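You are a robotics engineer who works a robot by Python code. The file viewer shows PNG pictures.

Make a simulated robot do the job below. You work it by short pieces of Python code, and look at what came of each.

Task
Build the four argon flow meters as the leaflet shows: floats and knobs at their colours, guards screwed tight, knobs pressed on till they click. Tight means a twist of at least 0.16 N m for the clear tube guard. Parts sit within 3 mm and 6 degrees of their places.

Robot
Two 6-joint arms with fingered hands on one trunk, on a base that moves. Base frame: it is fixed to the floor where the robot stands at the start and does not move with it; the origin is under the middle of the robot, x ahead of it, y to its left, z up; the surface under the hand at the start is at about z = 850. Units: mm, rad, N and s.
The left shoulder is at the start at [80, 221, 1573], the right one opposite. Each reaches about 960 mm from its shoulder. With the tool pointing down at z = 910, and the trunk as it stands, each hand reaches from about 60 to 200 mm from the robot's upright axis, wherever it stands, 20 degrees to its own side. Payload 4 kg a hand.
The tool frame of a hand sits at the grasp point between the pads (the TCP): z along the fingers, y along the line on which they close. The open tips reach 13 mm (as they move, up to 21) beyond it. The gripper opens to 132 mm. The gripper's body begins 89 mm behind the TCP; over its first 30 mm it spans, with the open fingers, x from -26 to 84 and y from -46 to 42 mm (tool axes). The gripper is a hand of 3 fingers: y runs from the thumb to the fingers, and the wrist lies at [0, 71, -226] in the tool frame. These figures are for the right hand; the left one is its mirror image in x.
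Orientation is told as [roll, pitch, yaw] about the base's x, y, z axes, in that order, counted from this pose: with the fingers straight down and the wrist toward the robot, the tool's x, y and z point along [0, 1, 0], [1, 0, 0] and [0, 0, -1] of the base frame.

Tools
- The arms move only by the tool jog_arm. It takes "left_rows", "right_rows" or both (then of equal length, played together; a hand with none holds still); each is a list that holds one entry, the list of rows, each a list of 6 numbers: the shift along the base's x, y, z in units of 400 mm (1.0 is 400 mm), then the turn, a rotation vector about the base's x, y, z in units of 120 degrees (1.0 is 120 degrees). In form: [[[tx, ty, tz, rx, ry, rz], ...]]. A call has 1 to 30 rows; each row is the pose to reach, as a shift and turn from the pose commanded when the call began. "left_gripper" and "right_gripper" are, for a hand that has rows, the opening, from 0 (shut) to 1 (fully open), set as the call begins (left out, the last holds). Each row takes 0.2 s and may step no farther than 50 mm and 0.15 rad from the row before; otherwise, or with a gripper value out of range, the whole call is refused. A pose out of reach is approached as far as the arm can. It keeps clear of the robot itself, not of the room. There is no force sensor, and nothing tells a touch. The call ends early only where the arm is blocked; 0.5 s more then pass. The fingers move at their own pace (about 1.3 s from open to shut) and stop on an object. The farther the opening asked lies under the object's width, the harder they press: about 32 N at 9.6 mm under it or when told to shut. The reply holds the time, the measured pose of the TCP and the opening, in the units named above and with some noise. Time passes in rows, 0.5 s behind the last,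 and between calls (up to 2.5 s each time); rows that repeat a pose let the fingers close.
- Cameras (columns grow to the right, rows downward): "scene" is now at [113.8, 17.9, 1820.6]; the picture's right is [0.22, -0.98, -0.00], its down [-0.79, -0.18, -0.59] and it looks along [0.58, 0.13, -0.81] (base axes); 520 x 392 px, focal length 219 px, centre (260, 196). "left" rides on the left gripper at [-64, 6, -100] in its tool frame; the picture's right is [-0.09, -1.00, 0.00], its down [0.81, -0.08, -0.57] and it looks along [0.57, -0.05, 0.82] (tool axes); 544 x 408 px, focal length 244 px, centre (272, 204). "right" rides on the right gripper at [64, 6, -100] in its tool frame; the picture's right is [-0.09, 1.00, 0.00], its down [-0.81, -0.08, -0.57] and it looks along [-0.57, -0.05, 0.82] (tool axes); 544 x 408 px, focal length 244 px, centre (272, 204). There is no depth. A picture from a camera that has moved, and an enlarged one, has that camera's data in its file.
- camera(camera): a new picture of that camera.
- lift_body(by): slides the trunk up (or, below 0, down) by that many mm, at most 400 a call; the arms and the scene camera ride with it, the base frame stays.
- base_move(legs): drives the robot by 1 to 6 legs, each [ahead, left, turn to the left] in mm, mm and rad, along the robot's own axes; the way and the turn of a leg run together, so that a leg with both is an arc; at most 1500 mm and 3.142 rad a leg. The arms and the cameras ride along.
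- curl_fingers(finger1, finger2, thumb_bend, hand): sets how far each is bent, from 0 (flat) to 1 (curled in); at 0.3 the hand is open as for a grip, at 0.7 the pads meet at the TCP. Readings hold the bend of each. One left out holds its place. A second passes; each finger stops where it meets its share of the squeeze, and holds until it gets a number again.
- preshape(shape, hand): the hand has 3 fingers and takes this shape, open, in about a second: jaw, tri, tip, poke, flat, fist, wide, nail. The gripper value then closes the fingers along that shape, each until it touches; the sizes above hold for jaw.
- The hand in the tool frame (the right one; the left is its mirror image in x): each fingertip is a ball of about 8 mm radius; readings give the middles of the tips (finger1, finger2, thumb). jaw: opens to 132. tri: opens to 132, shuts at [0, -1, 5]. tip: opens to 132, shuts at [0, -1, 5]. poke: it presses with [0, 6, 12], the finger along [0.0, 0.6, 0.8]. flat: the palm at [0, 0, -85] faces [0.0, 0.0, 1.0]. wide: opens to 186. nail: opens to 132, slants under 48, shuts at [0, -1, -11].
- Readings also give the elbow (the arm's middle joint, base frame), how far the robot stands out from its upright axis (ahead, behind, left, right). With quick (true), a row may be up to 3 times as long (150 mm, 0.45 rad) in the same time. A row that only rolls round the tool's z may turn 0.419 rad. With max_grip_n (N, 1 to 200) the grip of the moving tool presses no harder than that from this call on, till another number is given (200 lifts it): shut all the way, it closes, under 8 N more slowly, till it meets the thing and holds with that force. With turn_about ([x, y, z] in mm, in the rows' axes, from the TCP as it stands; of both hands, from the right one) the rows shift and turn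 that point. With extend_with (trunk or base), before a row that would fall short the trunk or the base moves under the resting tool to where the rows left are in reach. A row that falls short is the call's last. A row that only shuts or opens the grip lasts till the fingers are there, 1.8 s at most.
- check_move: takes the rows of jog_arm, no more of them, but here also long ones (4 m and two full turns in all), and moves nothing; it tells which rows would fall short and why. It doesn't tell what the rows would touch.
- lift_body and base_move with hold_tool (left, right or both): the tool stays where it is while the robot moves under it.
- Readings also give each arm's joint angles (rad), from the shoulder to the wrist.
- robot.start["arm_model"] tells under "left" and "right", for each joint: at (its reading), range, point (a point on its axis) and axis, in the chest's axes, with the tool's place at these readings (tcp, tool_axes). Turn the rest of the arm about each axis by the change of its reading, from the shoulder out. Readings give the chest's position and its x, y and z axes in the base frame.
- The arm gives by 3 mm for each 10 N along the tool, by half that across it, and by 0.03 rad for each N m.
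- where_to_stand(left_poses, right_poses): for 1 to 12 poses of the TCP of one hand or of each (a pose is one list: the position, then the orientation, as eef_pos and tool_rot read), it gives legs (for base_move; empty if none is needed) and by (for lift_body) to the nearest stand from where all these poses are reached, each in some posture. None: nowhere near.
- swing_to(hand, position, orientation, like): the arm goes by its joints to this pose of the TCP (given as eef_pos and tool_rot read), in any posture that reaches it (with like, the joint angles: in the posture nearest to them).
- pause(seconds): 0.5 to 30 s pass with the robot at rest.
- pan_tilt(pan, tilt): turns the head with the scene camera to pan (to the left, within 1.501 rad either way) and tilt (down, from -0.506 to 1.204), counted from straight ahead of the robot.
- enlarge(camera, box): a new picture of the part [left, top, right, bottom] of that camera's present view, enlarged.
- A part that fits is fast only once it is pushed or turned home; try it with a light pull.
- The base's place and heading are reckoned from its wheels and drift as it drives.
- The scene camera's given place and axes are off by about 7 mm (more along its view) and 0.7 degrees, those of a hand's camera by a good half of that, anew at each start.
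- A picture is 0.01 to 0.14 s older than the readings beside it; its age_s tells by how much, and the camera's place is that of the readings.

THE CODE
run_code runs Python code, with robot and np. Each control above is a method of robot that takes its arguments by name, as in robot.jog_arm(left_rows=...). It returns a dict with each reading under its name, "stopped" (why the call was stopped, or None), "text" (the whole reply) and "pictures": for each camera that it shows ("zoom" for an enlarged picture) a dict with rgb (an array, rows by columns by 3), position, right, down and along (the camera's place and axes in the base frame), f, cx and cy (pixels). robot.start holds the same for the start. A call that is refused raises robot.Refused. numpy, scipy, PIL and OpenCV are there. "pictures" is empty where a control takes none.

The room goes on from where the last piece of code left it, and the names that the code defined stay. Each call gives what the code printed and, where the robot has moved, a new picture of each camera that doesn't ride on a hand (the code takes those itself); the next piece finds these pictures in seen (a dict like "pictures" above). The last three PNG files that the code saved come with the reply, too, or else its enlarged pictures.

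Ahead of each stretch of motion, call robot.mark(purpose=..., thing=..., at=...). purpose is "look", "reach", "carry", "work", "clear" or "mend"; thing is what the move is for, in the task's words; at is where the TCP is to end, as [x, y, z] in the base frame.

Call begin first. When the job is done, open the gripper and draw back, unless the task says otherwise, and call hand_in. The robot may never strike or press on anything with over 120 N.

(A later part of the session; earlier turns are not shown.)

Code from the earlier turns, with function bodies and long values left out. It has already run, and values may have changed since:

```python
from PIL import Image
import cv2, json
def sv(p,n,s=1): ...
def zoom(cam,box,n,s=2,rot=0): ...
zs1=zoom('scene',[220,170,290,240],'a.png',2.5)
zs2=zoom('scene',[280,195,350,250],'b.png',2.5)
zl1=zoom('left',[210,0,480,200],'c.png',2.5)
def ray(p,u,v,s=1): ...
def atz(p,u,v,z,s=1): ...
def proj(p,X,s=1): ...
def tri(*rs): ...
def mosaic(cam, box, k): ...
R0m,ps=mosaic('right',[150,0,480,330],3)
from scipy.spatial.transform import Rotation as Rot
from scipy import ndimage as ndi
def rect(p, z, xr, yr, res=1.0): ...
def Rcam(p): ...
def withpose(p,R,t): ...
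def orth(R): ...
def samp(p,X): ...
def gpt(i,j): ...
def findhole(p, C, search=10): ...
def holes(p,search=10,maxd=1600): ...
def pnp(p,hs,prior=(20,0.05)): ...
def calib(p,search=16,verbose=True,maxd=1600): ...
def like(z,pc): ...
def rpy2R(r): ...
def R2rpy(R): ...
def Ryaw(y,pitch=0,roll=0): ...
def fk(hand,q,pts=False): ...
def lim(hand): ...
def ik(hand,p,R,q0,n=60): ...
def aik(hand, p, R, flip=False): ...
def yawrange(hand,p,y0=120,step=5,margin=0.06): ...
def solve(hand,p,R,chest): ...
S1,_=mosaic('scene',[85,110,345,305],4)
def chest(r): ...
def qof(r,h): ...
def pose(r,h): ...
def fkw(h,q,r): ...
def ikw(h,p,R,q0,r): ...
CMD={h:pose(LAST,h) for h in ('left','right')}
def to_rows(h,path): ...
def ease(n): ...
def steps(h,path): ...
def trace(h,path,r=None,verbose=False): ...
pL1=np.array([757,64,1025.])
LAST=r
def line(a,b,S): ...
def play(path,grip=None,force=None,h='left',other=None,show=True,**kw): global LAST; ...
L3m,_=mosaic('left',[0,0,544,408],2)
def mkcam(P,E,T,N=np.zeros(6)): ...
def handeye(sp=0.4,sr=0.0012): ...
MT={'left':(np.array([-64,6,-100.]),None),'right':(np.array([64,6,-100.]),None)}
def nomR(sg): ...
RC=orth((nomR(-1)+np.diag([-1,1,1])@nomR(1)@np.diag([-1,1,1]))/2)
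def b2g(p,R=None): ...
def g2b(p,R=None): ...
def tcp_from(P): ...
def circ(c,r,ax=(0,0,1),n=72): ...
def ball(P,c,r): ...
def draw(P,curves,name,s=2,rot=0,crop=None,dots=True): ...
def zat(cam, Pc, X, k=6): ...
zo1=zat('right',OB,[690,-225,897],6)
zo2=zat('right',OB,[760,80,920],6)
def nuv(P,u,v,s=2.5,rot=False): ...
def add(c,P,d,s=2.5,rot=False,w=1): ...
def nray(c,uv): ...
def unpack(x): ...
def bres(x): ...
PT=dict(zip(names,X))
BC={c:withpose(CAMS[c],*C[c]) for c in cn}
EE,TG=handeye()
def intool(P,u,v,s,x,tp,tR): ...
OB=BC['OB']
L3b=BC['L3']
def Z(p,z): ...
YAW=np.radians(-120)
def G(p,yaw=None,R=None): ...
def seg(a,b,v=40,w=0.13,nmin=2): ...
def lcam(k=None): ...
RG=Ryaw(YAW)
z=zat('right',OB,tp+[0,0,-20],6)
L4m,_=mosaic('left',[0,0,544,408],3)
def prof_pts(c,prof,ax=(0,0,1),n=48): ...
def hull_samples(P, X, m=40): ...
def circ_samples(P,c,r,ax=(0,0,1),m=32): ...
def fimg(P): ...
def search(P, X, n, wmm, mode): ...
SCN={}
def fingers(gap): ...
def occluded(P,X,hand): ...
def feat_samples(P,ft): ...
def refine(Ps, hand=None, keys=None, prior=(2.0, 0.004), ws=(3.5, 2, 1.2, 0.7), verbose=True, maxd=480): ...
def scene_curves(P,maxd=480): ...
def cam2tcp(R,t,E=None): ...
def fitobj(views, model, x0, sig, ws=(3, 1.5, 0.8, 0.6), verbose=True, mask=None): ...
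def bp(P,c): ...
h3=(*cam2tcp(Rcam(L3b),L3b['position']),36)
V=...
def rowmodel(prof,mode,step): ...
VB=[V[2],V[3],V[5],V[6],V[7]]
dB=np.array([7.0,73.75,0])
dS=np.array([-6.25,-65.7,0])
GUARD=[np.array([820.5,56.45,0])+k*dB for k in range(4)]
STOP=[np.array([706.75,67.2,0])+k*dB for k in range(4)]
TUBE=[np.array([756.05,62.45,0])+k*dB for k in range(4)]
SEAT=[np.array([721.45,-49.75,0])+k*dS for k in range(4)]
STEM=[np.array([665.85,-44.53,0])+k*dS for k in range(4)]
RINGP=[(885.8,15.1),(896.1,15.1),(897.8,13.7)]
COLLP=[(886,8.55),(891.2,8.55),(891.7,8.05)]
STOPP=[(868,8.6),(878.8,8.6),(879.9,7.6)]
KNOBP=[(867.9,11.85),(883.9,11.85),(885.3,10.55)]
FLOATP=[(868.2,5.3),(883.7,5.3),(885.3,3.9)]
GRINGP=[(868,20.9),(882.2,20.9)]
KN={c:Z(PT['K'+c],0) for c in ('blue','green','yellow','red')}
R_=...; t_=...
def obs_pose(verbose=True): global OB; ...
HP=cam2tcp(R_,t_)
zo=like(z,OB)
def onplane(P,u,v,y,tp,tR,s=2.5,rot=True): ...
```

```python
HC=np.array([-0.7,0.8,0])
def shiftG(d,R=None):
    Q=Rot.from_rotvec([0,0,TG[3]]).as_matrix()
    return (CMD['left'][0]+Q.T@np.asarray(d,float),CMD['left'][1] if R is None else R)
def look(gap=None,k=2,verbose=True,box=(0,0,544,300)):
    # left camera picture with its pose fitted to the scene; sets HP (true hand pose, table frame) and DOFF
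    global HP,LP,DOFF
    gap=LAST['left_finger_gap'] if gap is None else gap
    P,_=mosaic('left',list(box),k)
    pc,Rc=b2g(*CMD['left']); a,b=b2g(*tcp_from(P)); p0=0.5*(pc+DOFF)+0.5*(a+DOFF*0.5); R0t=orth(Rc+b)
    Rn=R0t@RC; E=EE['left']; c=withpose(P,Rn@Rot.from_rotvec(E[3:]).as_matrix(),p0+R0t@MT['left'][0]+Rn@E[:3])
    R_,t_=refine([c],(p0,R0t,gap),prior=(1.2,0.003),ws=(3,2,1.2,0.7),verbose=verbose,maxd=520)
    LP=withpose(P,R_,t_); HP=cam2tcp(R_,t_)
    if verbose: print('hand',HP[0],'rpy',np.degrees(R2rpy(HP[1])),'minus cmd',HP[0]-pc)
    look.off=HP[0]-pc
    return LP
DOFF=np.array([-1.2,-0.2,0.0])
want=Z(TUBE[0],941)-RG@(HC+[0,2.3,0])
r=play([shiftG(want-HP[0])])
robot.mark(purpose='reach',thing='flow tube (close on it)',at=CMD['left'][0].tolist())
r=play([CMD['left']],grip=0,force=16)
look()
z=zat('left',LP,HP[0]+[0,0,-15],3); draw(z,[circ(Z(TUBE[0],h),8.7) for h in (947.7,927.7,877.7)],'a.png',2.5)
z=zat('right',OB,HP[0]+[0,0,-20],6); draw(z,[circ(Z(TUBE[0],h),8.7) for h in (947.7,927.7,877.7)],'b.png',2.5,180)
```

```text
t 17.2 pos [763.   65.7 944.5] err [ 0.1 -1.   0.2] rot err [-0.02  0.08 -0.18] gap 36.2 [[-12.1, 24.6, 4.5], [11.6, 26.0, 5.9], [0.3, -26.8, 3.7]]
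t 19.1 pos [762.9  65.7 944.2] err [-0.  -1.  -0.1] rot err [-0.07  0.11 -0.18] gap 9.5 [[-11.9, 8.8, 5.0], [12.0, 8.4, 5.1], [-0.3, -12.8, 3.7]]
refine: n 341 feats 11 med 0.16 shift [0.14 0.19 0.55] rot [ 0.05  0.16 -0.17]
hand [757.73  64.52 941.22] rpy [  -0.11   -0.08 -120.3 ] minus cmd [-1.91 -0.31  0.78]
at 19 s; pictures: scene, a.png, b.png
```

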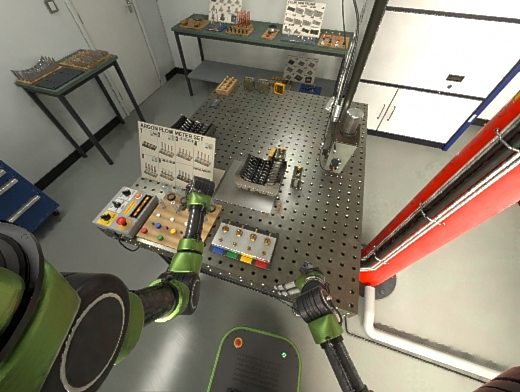

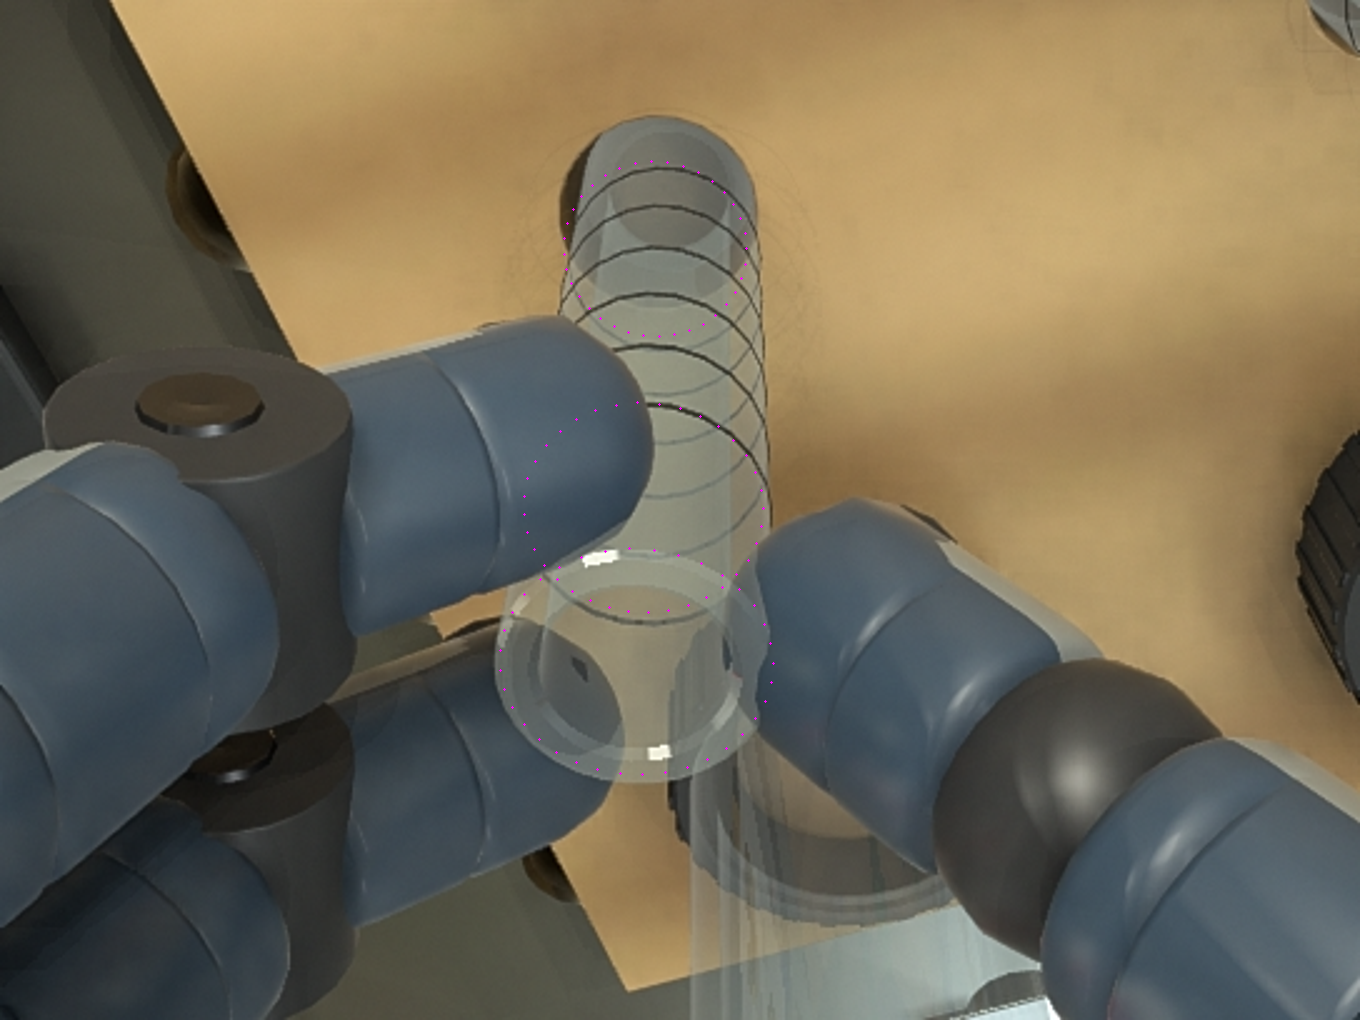

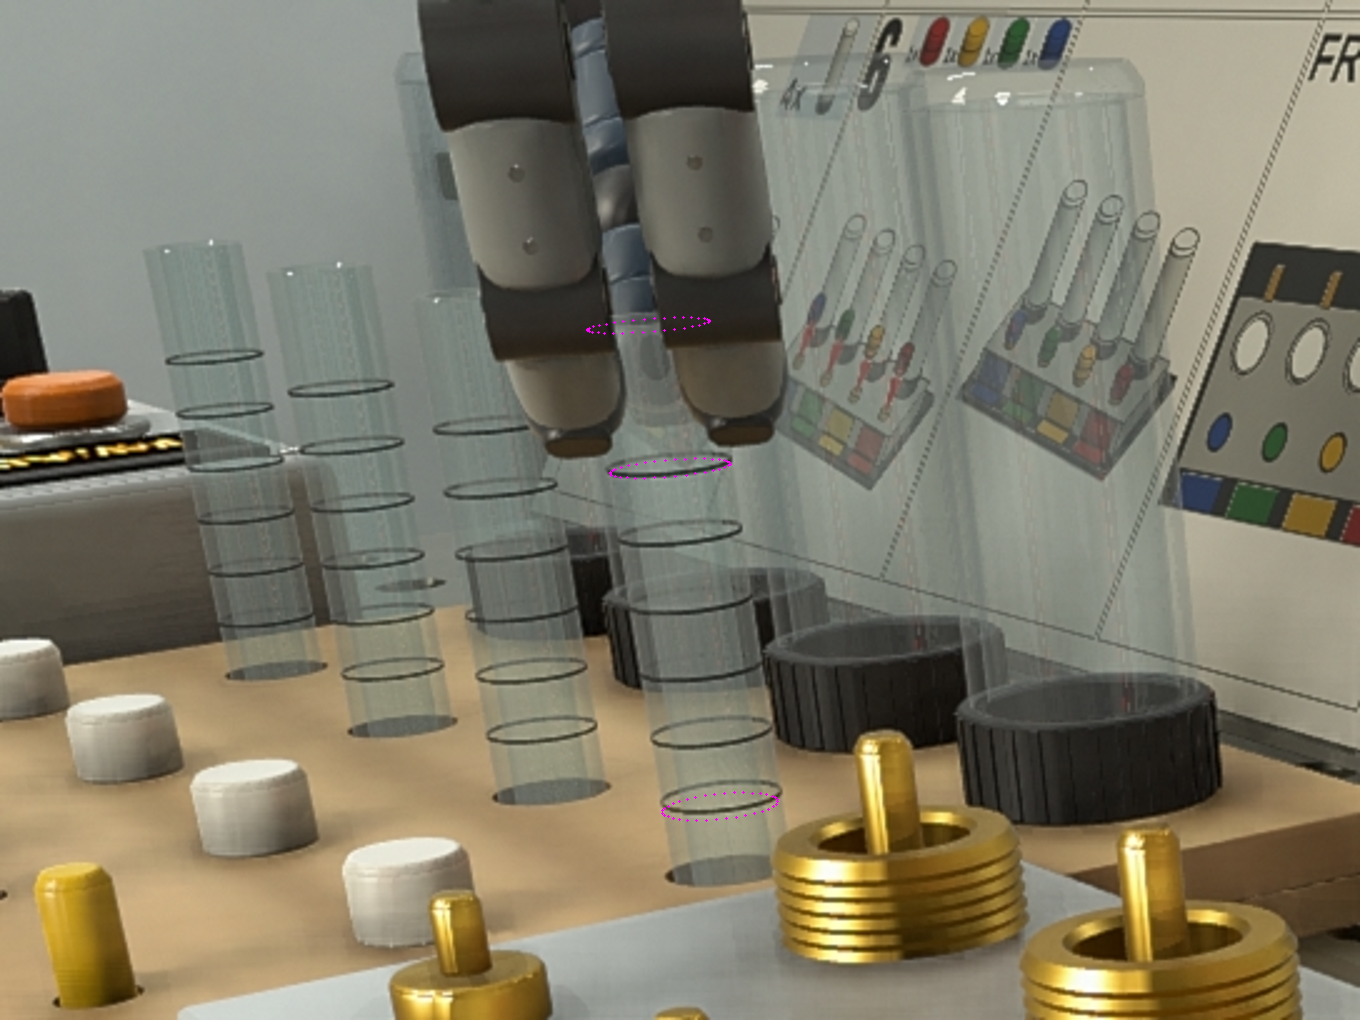

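```python
def route(wps,v=38,w=0.12,rad=25,acc=14,start=None,v0=None):
    # waypoints [(p,R)] in the base frame -> rows' poses; corners are rounded, speed ramps up and down
    W=[start or CMD['left']]+list(wps); P=[np.array(a[0],float) for a in W]
    pts=[(P[0],0.0)]
    for i in range(1,len(P)-1):
        a,b=P[i-1]-P[i],P[i+1]-P[i]; la,lb=np.linalg.norm(a),np.linalg.norm(b)
        ri=rad[i-1] if hasattr(rad,'__len__') else rad
        ra=min(ri,la*(0.95 if i==1 else 0.5)); rb=min(ri,lb*(0.95 if i==len(P)-2 else 0.5))
        A,B=P[i]+a/la*ra,P[i]+b/lb*rb; ua,ub=i-ra/la,i+rb/lb
        for t in np.linspace(0,1,13): pts.append(((1-t)**2*A+2*t*(1-t)*P[i]+t*t*B,(1-t)**2*ua+2*t*(1-t)*i+t*t*ub))
    pts.append((P[-1],len(P)-1.0))
    X=np.array([p for p,u in pts]); U=np.array([u for p,u in pts])
    from scipy.spatial.transform import Slerp
    sl=Slerp(np.arange(len(W)),Rot.from_matrix([a[1] for a in W])); Rs=sl(U)
    d=np.maximum(np.linalg.norm(np.diff(X,axis=0),axis=1),(Rs[1:]*Rs[:-1].inv()).magnitude()*v/w); S=np.concatenate([[0],np.cumsum(d+1e-9)]); L=S[-1]
    n=1
    while True:
        k=np.arange(n); st=np.minimum(v,np.minimum((v0 or acc*0.5)+acc*k,acc*0.5+acc*(n-1-k)))
        if st.sum()>=L: break
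        n+=1
    s=np.cumsum(st)*L/st.sum(); s[-1]=L
    return [(np.array([np.interp(t,S,X[:,c]) for c in range(3)]),sl(min(len(W)-1,np.interp(t,S,U))).as_matrix()) for t in s]
def GH(p,R=None):
    # command that brings the true hand pose to p (table frame)
    return g2b(np.asarray(p,float)-DOFF,RG if R is None else R)
DOFF=np.array([-1.6,-0.3,0.5])
hov=Z(SEAT[3],1003)-RG@(HC+[0,1.0,0])
up=(Z(CMD['left'][0],1022),CMD['left'][1])
path=route([up,GH(Z(hov,1018)),GH(hov)],rad=[35,12]); print(len(path),steps('left',path),trace('left',path))
robot.mark(purpose='carry',thing='flow tube to the red seat',at=GH(Z(hov,972))[0].tolist())
r=play(path)
look(); Pob=obs_pose()
z=zat('left',LP,HP[0]+[0,0,-50],3); draw(z,scene_curves(z),'a.png',2.5)
zb_=zat('right',OB,HP[0]+[0,0,-60],3); draw(zb_,[],'b.png',2.5,180)
```

```text
13 (np.float64(37.78331268640162), 3.495383203154709e-18) (np.float64(0.22), array([-0.5 ,  0.24,  1.61, -0.71, -1.77, -1.77]))
t 22.7 pos [ 709.3 -243.2 1007.2] err [-0.9  0.5  0.9] rot err [-0.02  0.08 -0.18] gap 9.7 [[-11.9, 8.8, 5.0], [12.0, 8.4, 5.1], [-0.3, -12.8, 3.7]]
refine: n 907 feats 36 med 0.15 shift [ 0.79 -0.2  -0.05] rot [ 0.07 -0.04 -0.12]
hand [ 704.39 -245.61 1003.71] rpy [  -0.05    0.06 -120.28] minus cmd [-1.42 -0.26  1.21]
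refine: n 804 feats 29 med 0.13 shift [-0.12 -0.77 -0.19] rot [ 0.05 -0.01 -0.  ]
at 23 s; pictures: scene, a.png, b.png
```

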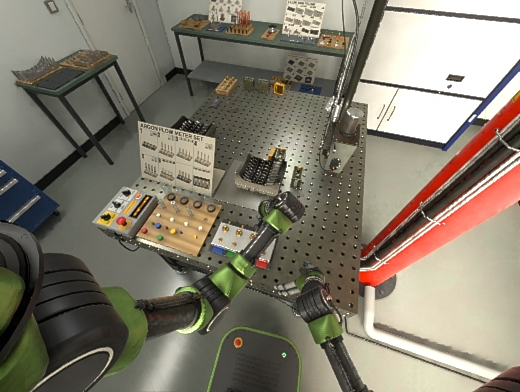

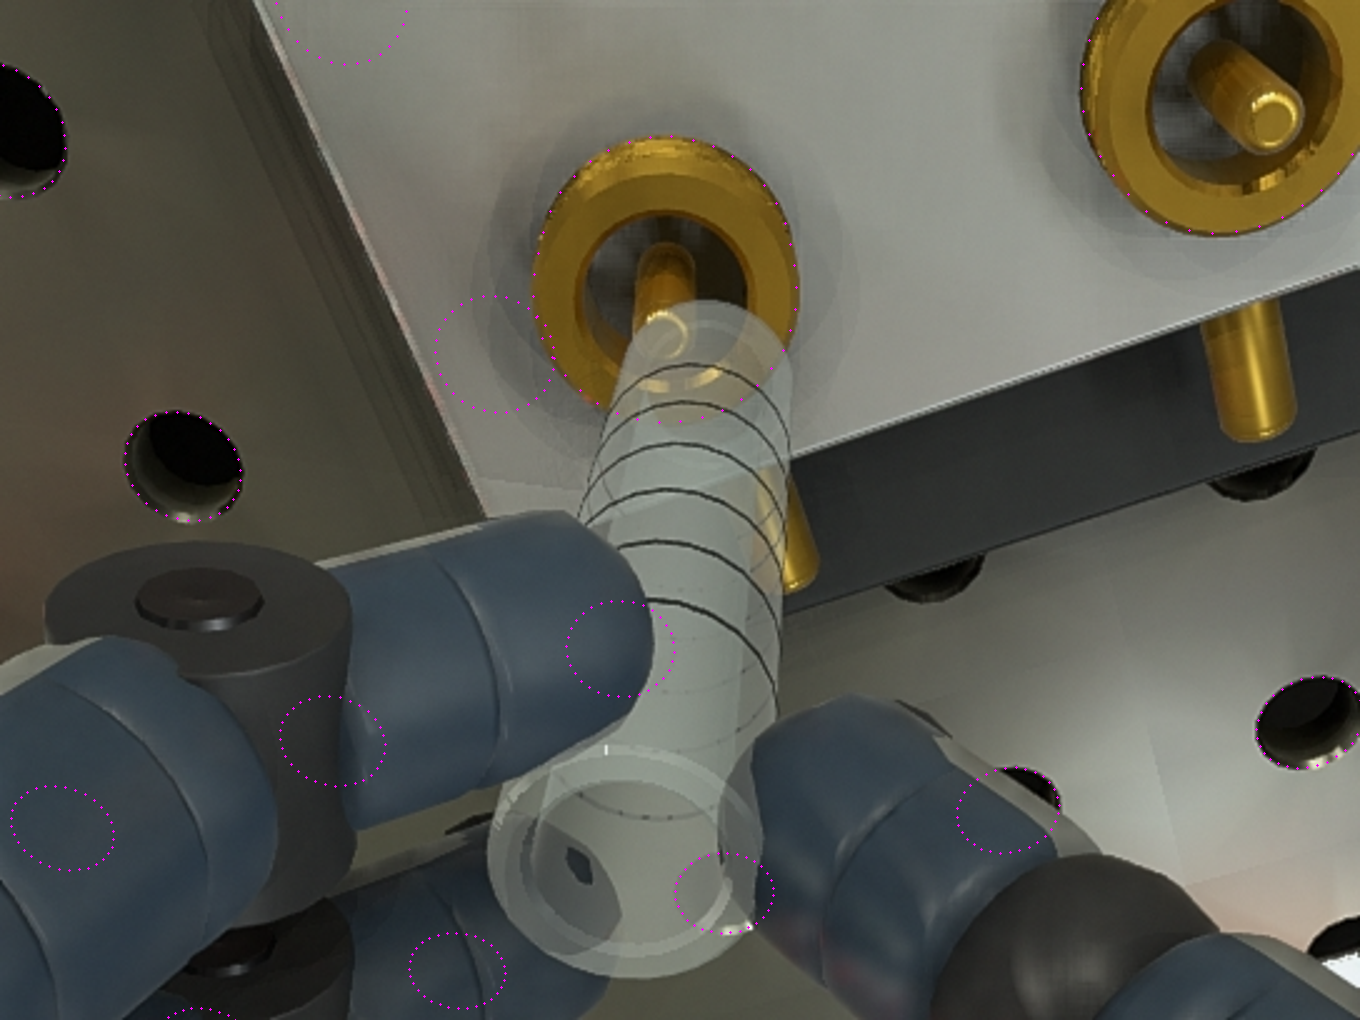

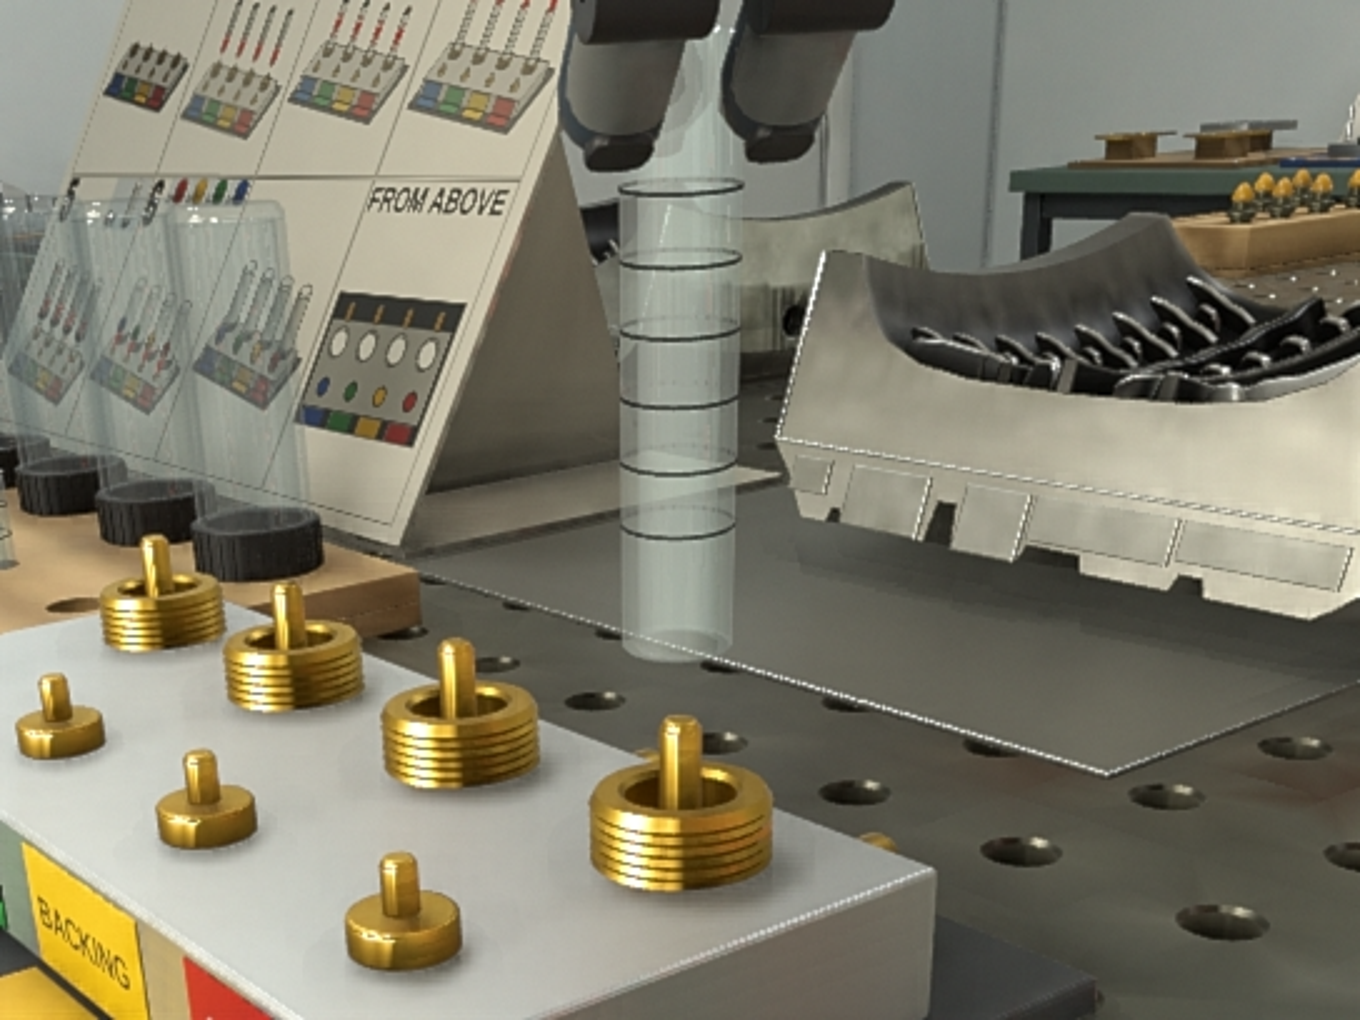

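```python
def axis(x): a=np.array([x[3],x[4],1.0]); return a/np.linalg.norm(a)
def tubemodel(x): return [('circ',(x[:3]+axis(x)*h,x[5],axis(x)),'dark') for h in (20,30,40,50,60,70)]
def tubecurves(x): return [circ(x[:3]+axis(x)*h,x[5] if 0<h<90 else 8.8,axis(x)) for h in (0,20,30,40,50,60,70,90)]
def fit_tube(inhand,name=None,hand=True):
    # inhand: guess (bottom, axis) in the tool frame
    b=HP[0]+HP[1]@inhand[0]; a=HP[1]@inhand[1]; mid=b+a*45
    zl=zat('left',LP,mid,4); zo=zat('right',OB,mid,4)
    hd=(*HP,LAST['left_finger_gap']) if hand else None
    x=np.array([*b,a[0]/a[2],a[1]/a[2],8.9])
    def cost(x):
        s=0
        for P in (zl,zo):
            X=np.vstack([circ(*f[1],n=32)[:-1] for f in tubemodel(x)]); uv=proj(P,X)-0.5
            if '_d' not in P:
                g=np.asarray(P['rgb']).astype(np.float32).mean(-1); bh=cv2.morphologyEx(g,cv2.MORPH_BLACKHAT,np.ones((7,7),np.uint8)); P['_d']=cv2.GaussianBlur(np.minimum(bh,60),(0,0),2.0)
            s-=ndi.map_coordinates(P['_d'],[uv[:,1],uv[:,0]],order=1).mean()
        return s
    # coarse search: swing about the grip, slide
    best=(1e9,x); g=b+a*78
    for tx in np.arange(-0.06,0.061,0.015):
        for ty in np.arange(-0.06,0.061,0.015):
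            for dz in (-2,-1,0,1,2):
                y=x.copy(); y[3]+=tx; y[4]+=ty; y[:3]=g+[0,0,dz]-axis(y)*78; c=cost(y)
                if c<best[0]: best=(c,y)
    x=fitobj([(zl,hd),(zo,hd)],tubemodel,best[1],[3,3,3,.05,.05,.2],ws=(1.5,1,0.6,0.5))
    if name:
        im=Image.new('RGB',(2176,816)); im.paste(draw(zl,tubecurves(x),None,2),(0,0)); im.paste(draw(zo,tubecurves(x),None,2,180),(1088,0)); im.save(name)
    ih=(HP[1].T@(x[:3]-HP[0]),HP[1].T@axis(x)); print('tube bottom',x[:3],'tilt deg',np.degrees(x[3:5]),'in hand',ih[0],ih[1])
    return x,ih
xt,IH=fit_tube((np.array([-0.5,-2,83.5]),np.array([0,0.05,-1.0])),'a.png')
```

```text
fit [ 706.14 -243.26  921.19   -0.04   -0.06    8.98] sd [0.14 0.16 0.05 0.   0.   0.05] n 211 med 0.09
tube bottom [ 706.14 -243.26  921.19] tilt deg [-2.5 -3.2] in hand [ 0.4  -2.82 82.53] [-0.01  0.07 -1.  ]
at 23 s; pictures: none, as the robot has not moved
```

```python
np.set_printoptions(precision=3,suppress=True,linewidth=170)
print(xt,IH)
Image.open('a.png').resize((1632,612)).save('b.png')
```

```text
[ 706.139 -243.259  921.186   -0.044   -0.056    8.983] (array([ 0.401, -2.825, 82.531]), array([-0.01 ,  0.069, -0.998]))
at 23 s; pictures: b.png
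```

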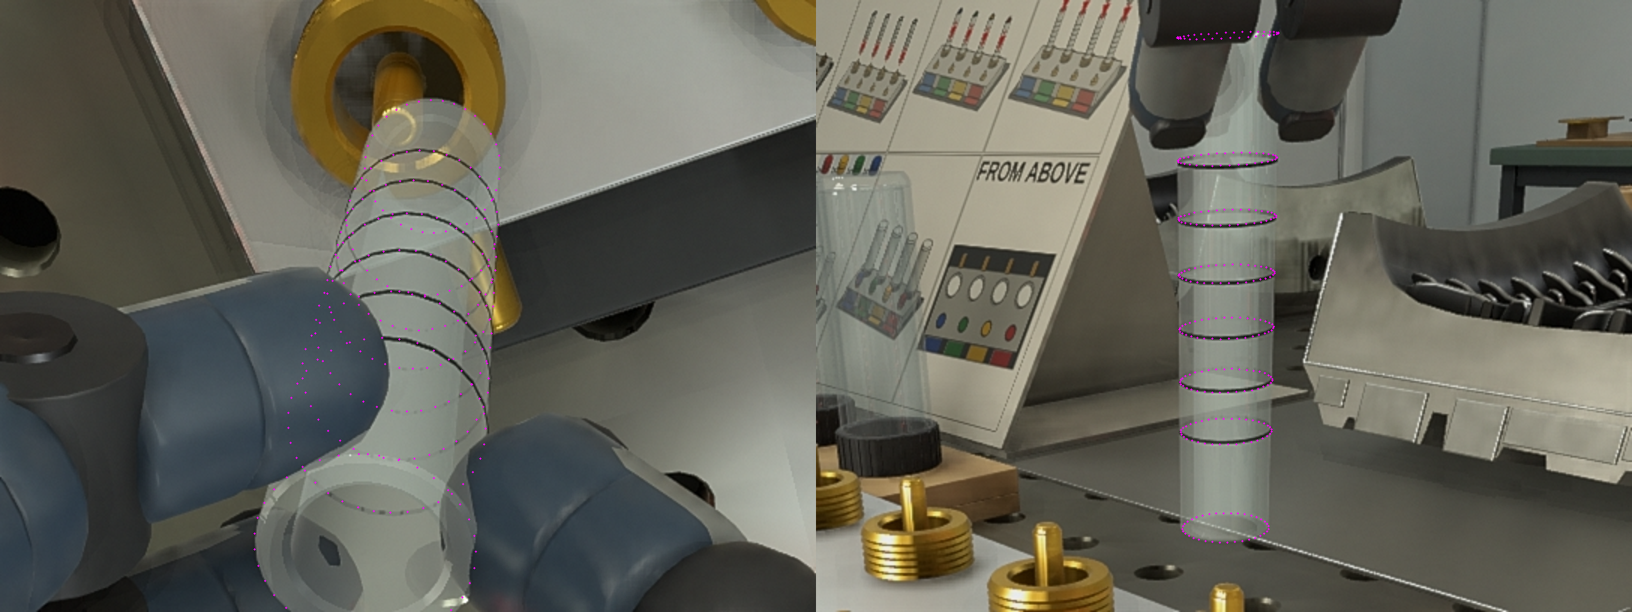

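```python
def rot_to(a,b=(0,0,1.)):
    a=np.array(a,float); a/=np.linalg.norm(a); v=np.cross(a,b); s=np.linalg.norm(v)
    return np.eye(3) if s<1e-9 else Rot.from_rotvec(v/s*np.arctan2(s,a@np.array(b))).as_matrix()
def cmd_for(p,R):
    # command that moves the true hand pose from HP to (p,R), taken as a step from the present command
    Q=Rot.from_rotvec([0,0,TG[3]]).as_matrix(); dR=Q.T@(R@HP[1].T)@Q
    return (CMD['left'][0]+Q.T@(p-HP[0]),dR@CMD['left'][1])
def align(ih,target,frac=1.0):
    Qr=rot_to(HP[1]@ih[1]); Qr=Rot.from_rotvec(Rot.from_matrix(Qr).as_rotvec()*frac).as_matrix(); R=Qr@HP[1]
    return cmd_for(np.asarray(target,float)-R@ih[0],R)
a=align(IH,Z(SEAT[3],916)); b=align(IH,Z(SEAT[3],900.5))
path=line(CMD['left'],a,[0.3,0.75,1.0])+line(a,b,[0.3,0.7,1.0]); print(trace('left',path))
r=play(path); look(); Pob=obs_pose(False)
xt,IH=fit_tube(IH,'a.png'); print('off',xt[:3]-Z(SEAT[3],900.5)); Image.open('a.png').resize((1632,612)).save('a.png')
```

```text
(np.float64(0.23), array([-0.463,  0.236,  1.568, -0.635, -1.735, -1.761]))
t 24.5 pos [ 709.2 -244.   986.6] err [-1.2 -1.3  1. ] rot err [-0.1   0.07 -0.26] gap 9.7 [[-11.9, 8.8, 5.0], [12.0, 8.4, 5.1], [-0.3, -12.8, 3.7]]
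refine: n 840 feats 34 med 0.16 shift [0.3  0.08 0.15] rot [-0.02 -0.03 -0.17]
hand [ 704.261 -244.022  982.308] rpy [  -0.535   -4.038 -120.266] minus cmd [-1.697  0.314  0.494]
fit [ 702.51 -246.21  899.91   -0.     -0.      8.99] sd [0.13 0.15 0.05 0.   0.   0.05] n 221 med 0.09
tube bottom [ 702.507 -246.213  899.907] tilt deg [-0.152 -0.071] in hand [ 0.359 -3.034 82.393] [-0.011  0.073 -0.997]
off [-0.193  0.637 -0.593]
at 25 s; pictures: scene, a.png
```

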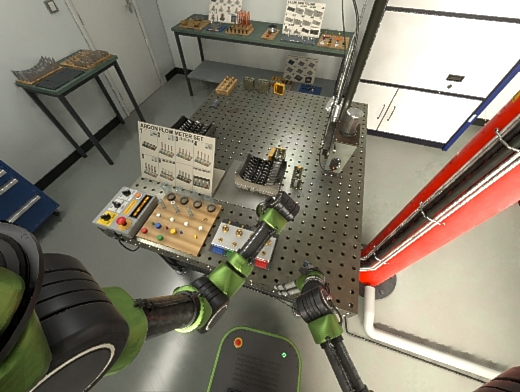

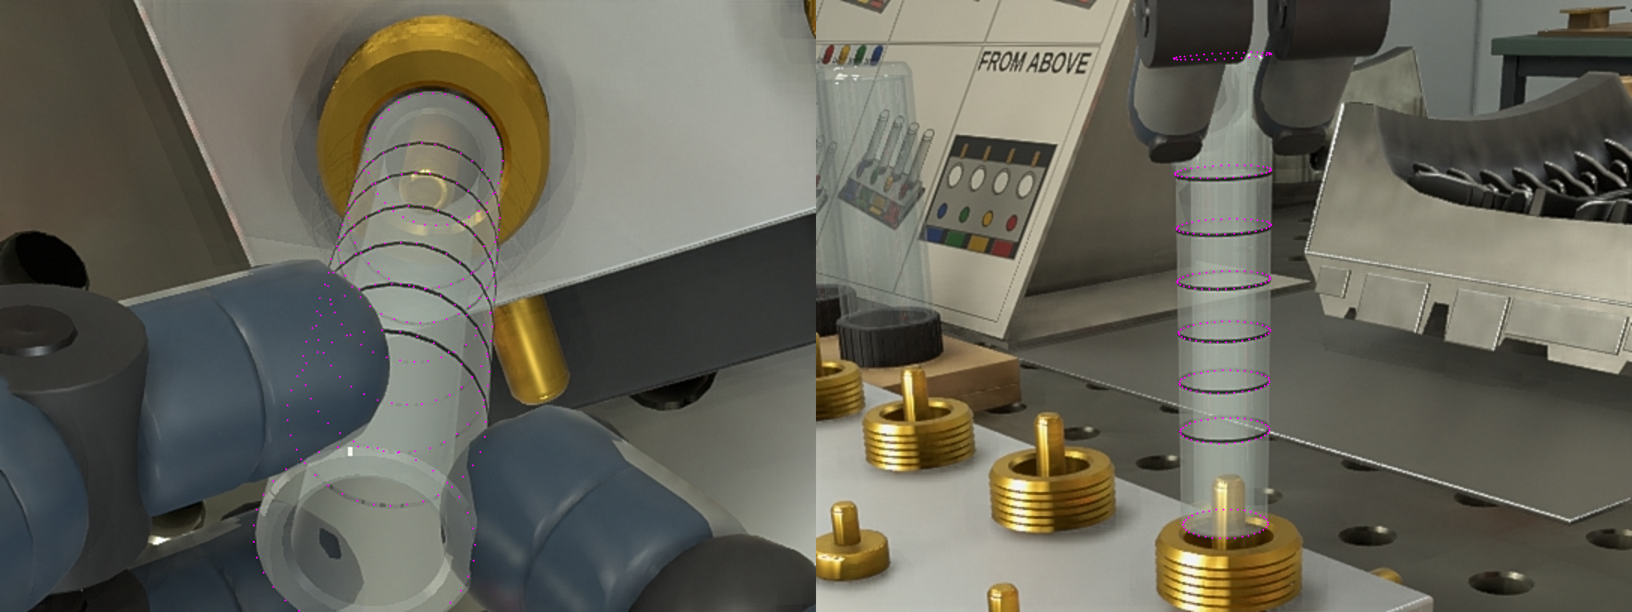

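```python
robot.mark(purpose='work',thing='press the flow tube into the red seat',at=align(IH,Z(SEAT[3],883))[0].tolist())
path=[align(IH,Z(SEAT[3],z),0) for z in (898.5,895.5,892,888.5,885.5,883.3)]
r=play(path); look(); Pob=obs_pose(False)
xt,IH2=fit_tube(IH,'a.png'); print('off',xt[:3]-Z(SEAT[3],885.8)); Image.open('a.png').resize((1632,612)).save('a.png')
```

```text
t 26.1 pos [ 710.6 -243.7  972.3] err [ 0.  -0.4  3.3] rot err [-0.1  -0.06 -0.25] gap 9.9 [[-12.6, 9.4, 4.1], [12.0, 8.9, 5.0], [-0.3, -12.8, 3.7]]
refine: n 786 feats 32 med 0.14 shift [1.25 0.4  0.65] rot [ 0.07 -0.03 -0.15]
hand [ 705.026 -245.248  968.023] rpy [  -0.472   -3.956 -120.268] minus cmd [-1.125 -0.275  2.815]
fit [ 703.29 -247.04  886.01   -0.     -0.      9.  ] sd [0.14 0.15 0.05 0.   0.   0.04] n 238 med 0.09
tube bottom [ 703.289 -247.037  886.005] tilt deg [-0.076 -0.244] in hand [ 0.077 -3.244 81.991] [-0.007  0.073 -0.997]
off [ 0.589 -0.187  0.205]
at 26 s; pictures: scene, a.png
```

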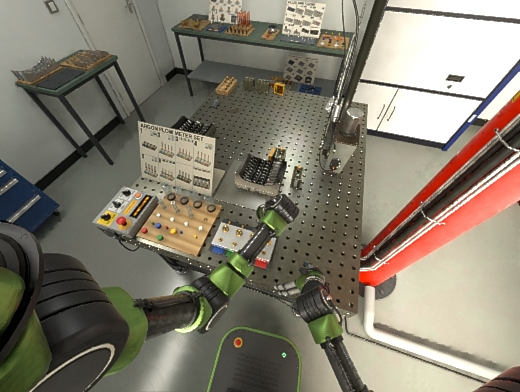

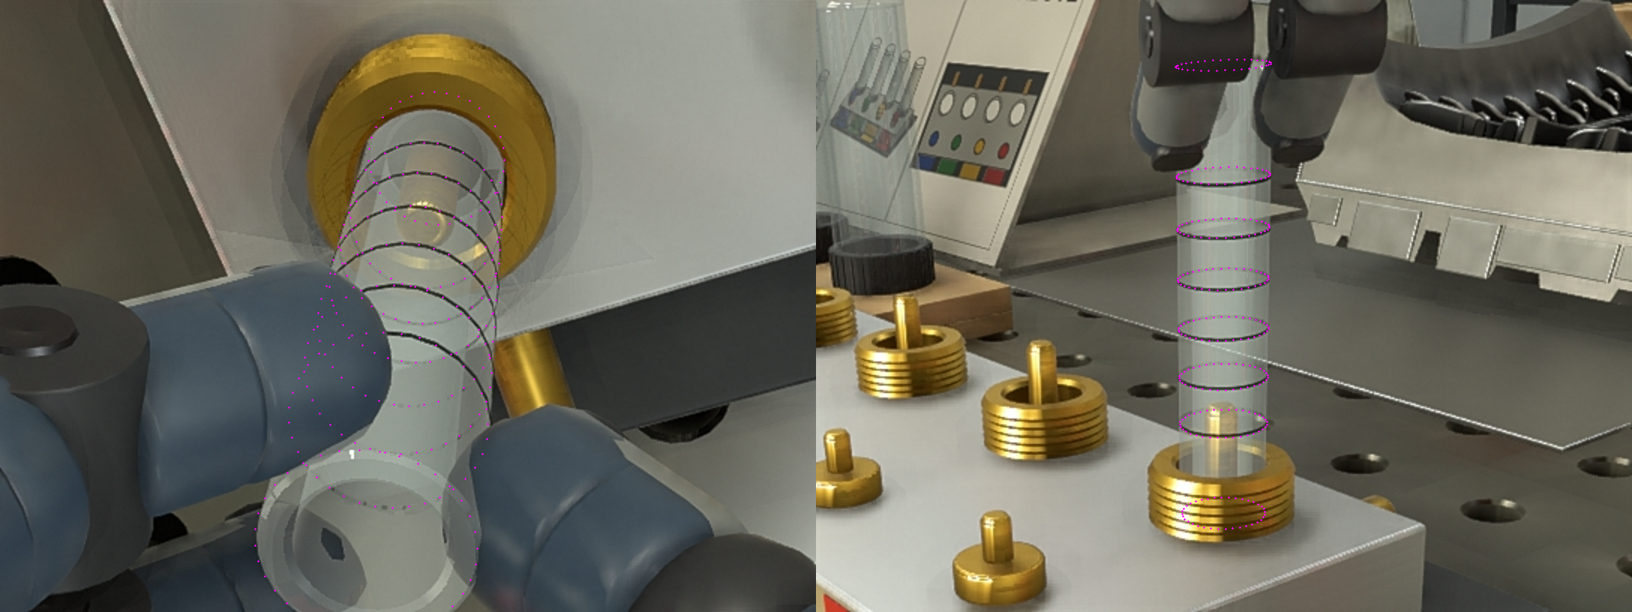

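```python
IHT=(np.array([-0.6,-3.03,82.4]),np.array([0,0.073,-0.997]))
def pose_for(ih,target,yaw=None):
    R=Ryaw(YAW if yaw is None else yaw); R=rot_to(R@ih[1])@R
    return np.asarray(target,float)-R@ih[0],R
def raised(c,dz): return (c[0]+np.array([0,0,dz]),c[1])
def atZ(c,z): return (Z(c[0],z+3.3),c[1])
def release(gap,what,dz=2.0):
    robot.mark(purpose='clear',thing=what,at=raised(CMD['left'],dz)[0].tolist())
    return play([raised(CMD['left'],dz)],grip=gap,show=False)
def fetch_tube(k):
    g=GH(*pose_for(IHT,Z(TUBE[k],857.7)))
    path=route([atZ(CMD['left'],1008),atZ(g,992),g],rad=[18,26]); print(len(path),trace('left',path))
    robot.mark(purpose='reach',thing='flow tube',at=g[0].tolist())
    play(path); look()
    p,R=pose_for(IHT,Z(TUBE[k],857.7)); print('grasp error',HP[0]-p)
    return p,R
release(32,'flow tube in the red seat')
p,R=fetch_tube(1)
z=zat('left',LP,HP[0]+[0,0,-15],3); draw(z,[circ(Z(TUBE[1],h),8.9) for h in (947.7,927.7,877.7)],'a.png',2)
Pob=obs_pose(False); z=zat('right',OB,Z(SEAT[3],930),3); draw(z,tubecurves(np.array([*Z(SEAT[3],886),0,0,9])),'b.png',2,180)
```

```text
15 (np.float64(0.24), array([ 0.359,  0.349,  1.285, -0.419, -1.163, -2.375]))
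t 31.4 pos [768.7 140.4 943.4] err [-1.  -0.2 -0. ] rot err [-0.02  0.08  0.1 ] gap 32.5 [[-12.0, 23.3, 5.3], [12.1, 24.0, 5.0], [-0.2, -24.8, 4.4]]
refine: n 335 feats 11 med 0.15 shift [ 0.34  0.39 -0.43] rot [0.1  0.17 0.09]
hand [764.637 139.011 939.677] rpy [  -0.281   -4.173 -119.806] minus cmd [-2.03   0.217  0.076]
grasp error [-0.43   0.517 -0.424]
at 31 s; pictures: scene, a.png, b.png
```

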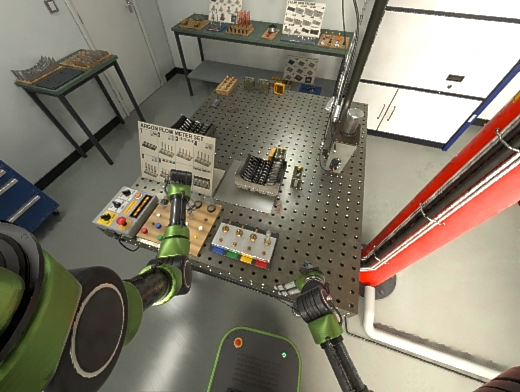

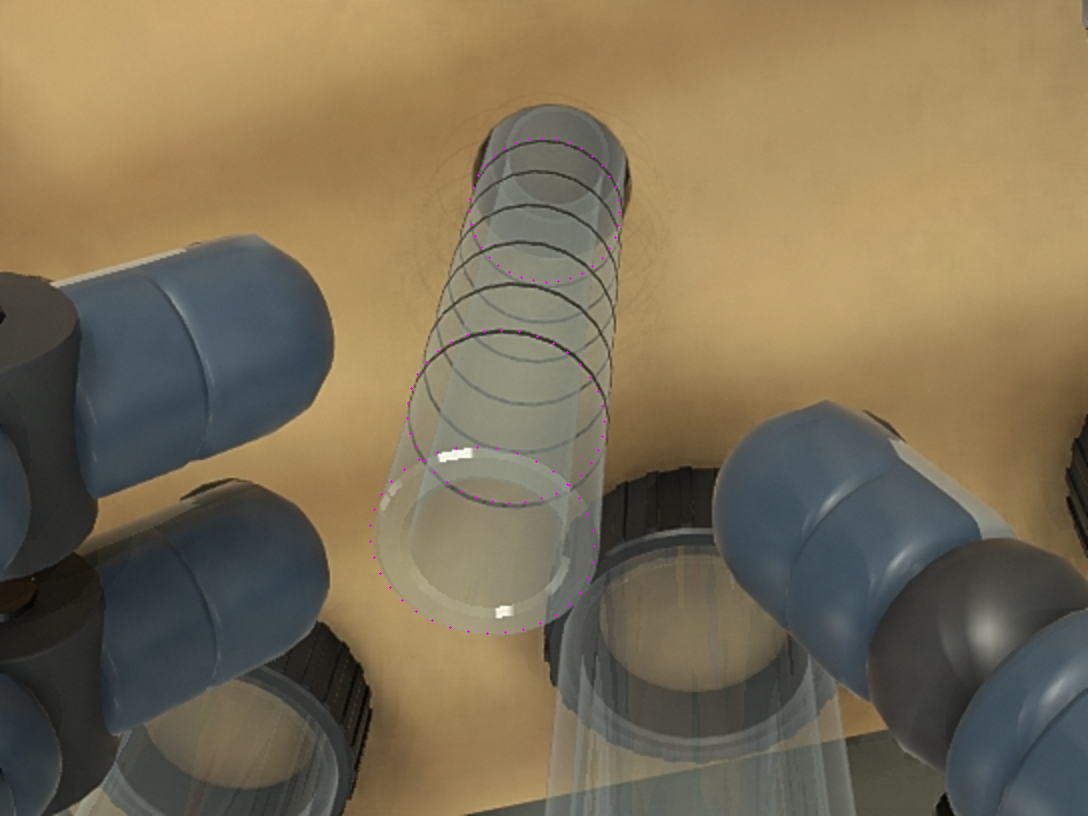

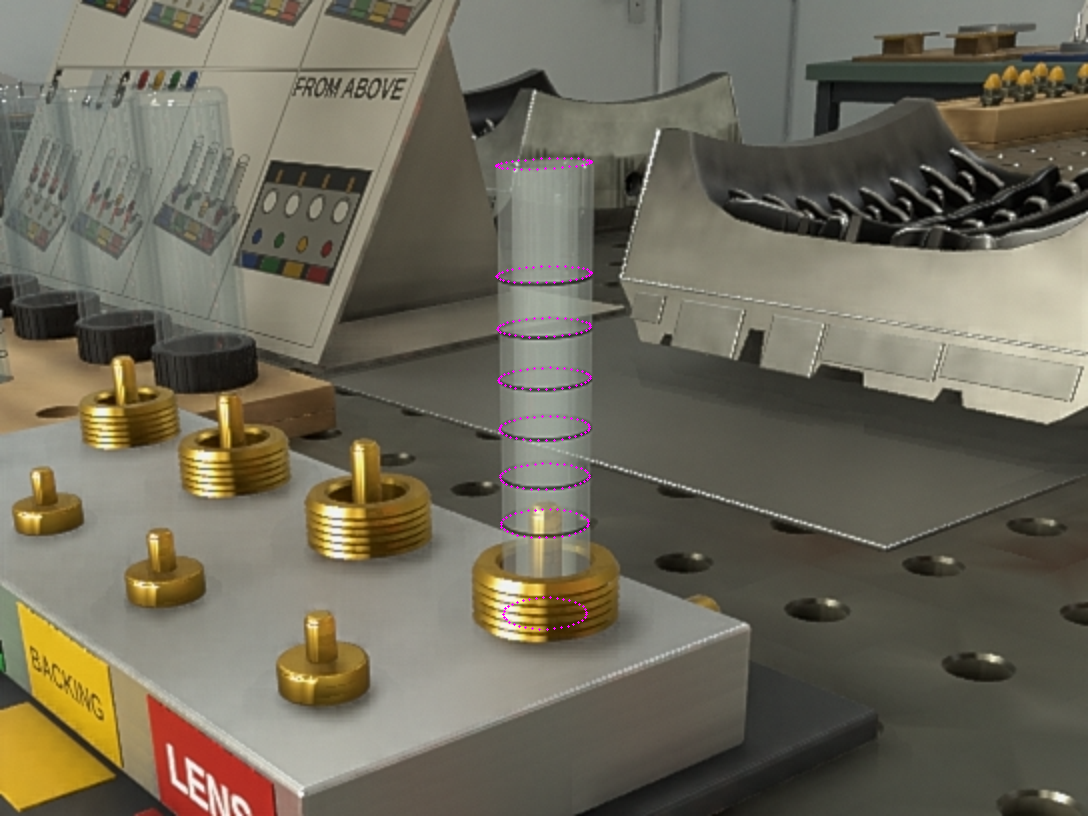

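```python
def pair(zl,zo,curves,name='a.png'):
    im=Image.new('RGB',(1632,612)); im.paste(draw(zl,curves,None,1.5),(0,0)); im.paste(draw(zo,curves,None,1.5,180),(816,0)); im.save(name)
def small(n='a.png'): Image.open(n).resize((1632,612)).save(n)
COL=['blue','green','yellow','red']
def carry_tube(s):
    global IH
    robot.mark(purpose='reach',thing='flow tube (close on it)',at=CMD['left'][0].tolist())
    r=play([CMD['left']],grip=0,force=16)
    assert 6<r['left_finger_gap']<13
    h=GH(*pose_for(IHT,Z(SEAT[s],915)))
    path=route([atZ(CMD['left'],1016),atZ(h,1014),h],rad=[35,14]); print(len(path),trace('left',path))
    robot.mark(purpose='carry',thing='flow tube to the %s seat'%COL[s],at=raised(h,-29)[0].tolist())
    play(path); look(); obs_pose(False)
    x,IH=fit_tube(IHT,'a.png'); small(); print('off',x[:3]-Z(SEAT[s],915))
def seat_tube(s):
    a=align(IH,Z(SEAT[s],907)); path=line(CMD['left'],a,[0.4,1.0])+[align(IH,Z(SEAT[s],z)) for z in (901,896.5,892,888,885,883.5)]
    robot.mark(purpose='work',thing='press the flow tube into the %s seat'%COL[s],at=path[-1][0].tolist())
    play(path); look(); obs_pose(False)
    x,ih=fit_tube(IH,'b.png'); small('b.png'); print('off',x[:3]-Z(SEAT[s],885.8)); return x
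DOFF=np.array([-1.7,0.0,0.5])
carry_tube(2)
```

```text
t 33.0 pos [768.8 140.4 943.3] err [-0.9 -0.2 -0.1] rot err [0.04 0.17 0.09] gap 8.9 [[-12.6, 11.8, 5.3], [11.8, 13.6, 4.4], [0.0, -10.1, 2.4]]
14 (np.float64(0.29), array([-0.322,  0.186,  1.679, -0.616, -1.698, -1.903]))
t 36.4 pos [ 714.  -177.5 1002.8] err [-2.8 -0.3  2.1] rot err [0.19 0.09 0.15] gap 9.0 [[-12.6, 11.8, 5.3], [12.4, 12.2, 4.5], [0.0, -10.1, 2.4]]
refine: n 836 feats 34 med 0.14 shift [ 0.41 -1.29  1.07] rot [0.12 0.14 0.06]
hand [ 710.302 -180.633  998.292] rpy [  -0.271   -4.09  -119.785] minus cmd [-2.365 -1.777  1.391]
fit [ 709.53 -183.16  917.37   -0.02   -0.02    8.95] sd [0.17 0.17 0.04 0.   0.   0.06] n 204 med 0.12
tube bottom [ 709.534 -183.165  917.366] tilt deg [-1.392 -1.266] in hand [ 0.974 -3.2   80.901] [-0.015  0.102 -0.995]
off [ 0.584 -2.015  2.366]
at 36 s; pictures: scene, a.png
```

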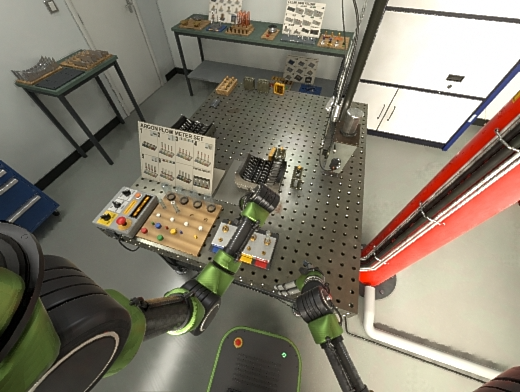

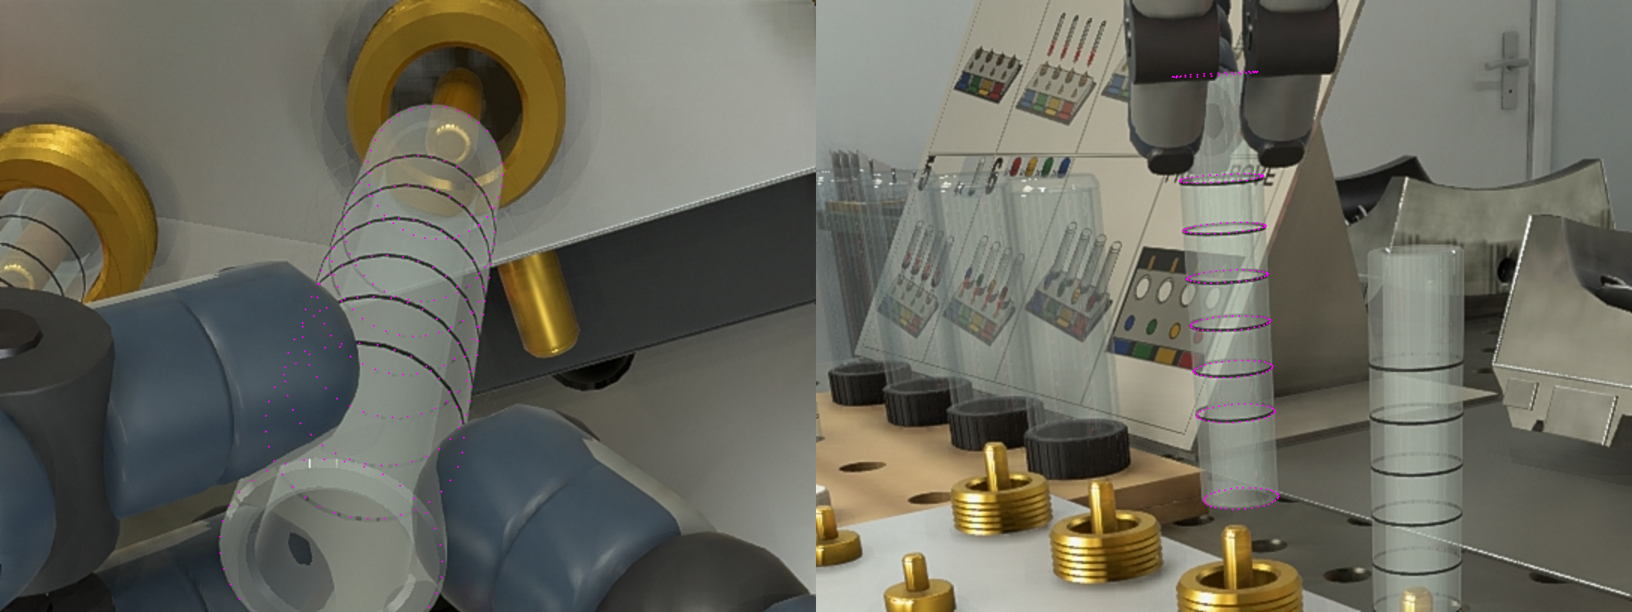

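```python
def near_tube(s):
    global IH
    a=align(IH,Z(SEAT[s],912)); b=align(IH,Z(SEAT[s],900.5))
    play(line(CMD['left'],a,[0.45,1.0])+line(a,b,[0.6,1.0])); look(); obs_pose(False)
    x,IH=fit_tube(IH,'a.png'); small(); print('off',x[:3]-Z(SEAT[s],900.5)); return np.hypot(*(x[:2]-SEAT[s][:2]))
def seat_tube(s):
    path=[align(IH,Z(SEAT[s],z),0) for z in (898.8,895.5,892,888.5,885.5,883.5)]
    robot.mark(purpose='work',thing='press the flow tube into the %s seat'%COL[s],at=path[-1][0].tolist())
    play(path); look(); obs_pose(False)
    x,ih=fit_tube(IH,'b.png'); small('b.png'); print('off',x[:3]-Z(SEAT[s],885.8)); return x
e=near_tube(2)
if e<1.5: x=seat_tube(2)
```

```text
t 38.0 pos [ 716.5 -174.2  983.8] err [-1.7 -0.8  0.1] rot err [-0.05  0.22  0.21] gap 9.0 [[-12.6, 11.8, 5.3], [12.4, 12.2, 4.5], [0.0, -10.1, 2.4]]
refine: n 791 feats 32 med 0.15 shift [ 0.49 -0.73 -0.04] rot [0.03 0.13 0.08]
hand [ 712.045 -176.366  979.724] rpy [  -0.806   -6.071 -119.771] minus cmd [-2.002 -1.311 -0.193]
fit [ 709.24 -181.09  898.96    0.      0.      9.01] sd [0.15 0.17 0.05 0.   0.   0.06] n 203 med 0.11
tube bottom [ 709.24  -181.089  898.957] tilt deg [0.036 0.237] in hand [ 1.048 -3.081 80.889] [-0.015  0.102 -0.995]
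off [ 0.29   0.061 -1.543]
t 39.7 pos [ 717.1 -174.   970.4] err [-0.8 -0.6  2.1] rot err [0.03 0.24 0.2 ] gap 9.4 [[-12.4, 11.2, 3.9], [13.0, 11.1, 3.6], [0.0, -10.1, 2.4]]
refine: n 718 feats 30 med 0.15 shift [ 0.63 -1.24  0.62] rot [0.   0.09 0.12]
hand [ 711.531 -175.816  966.235] rpy [  -0.74    -6.058 -119.74 ] minus cmd [-2.226 -0.699  1.775]
fit [ 708.76 -180.96  886.02    0.      0.01    8.98] sd [0.16 0.18 0.05 0.   0.   0.06] n 206 med 0.11
tube bottom [ 708.757 -180.96   886.015] tilt deg [0.107 0.587] in hand [ 1.182 -2.655 80.38 ] [-0.016  0.096 -0.995]
off [-0.193  0.19   0.215]
at 40 s; pictures: scene, a.png, b.png
```

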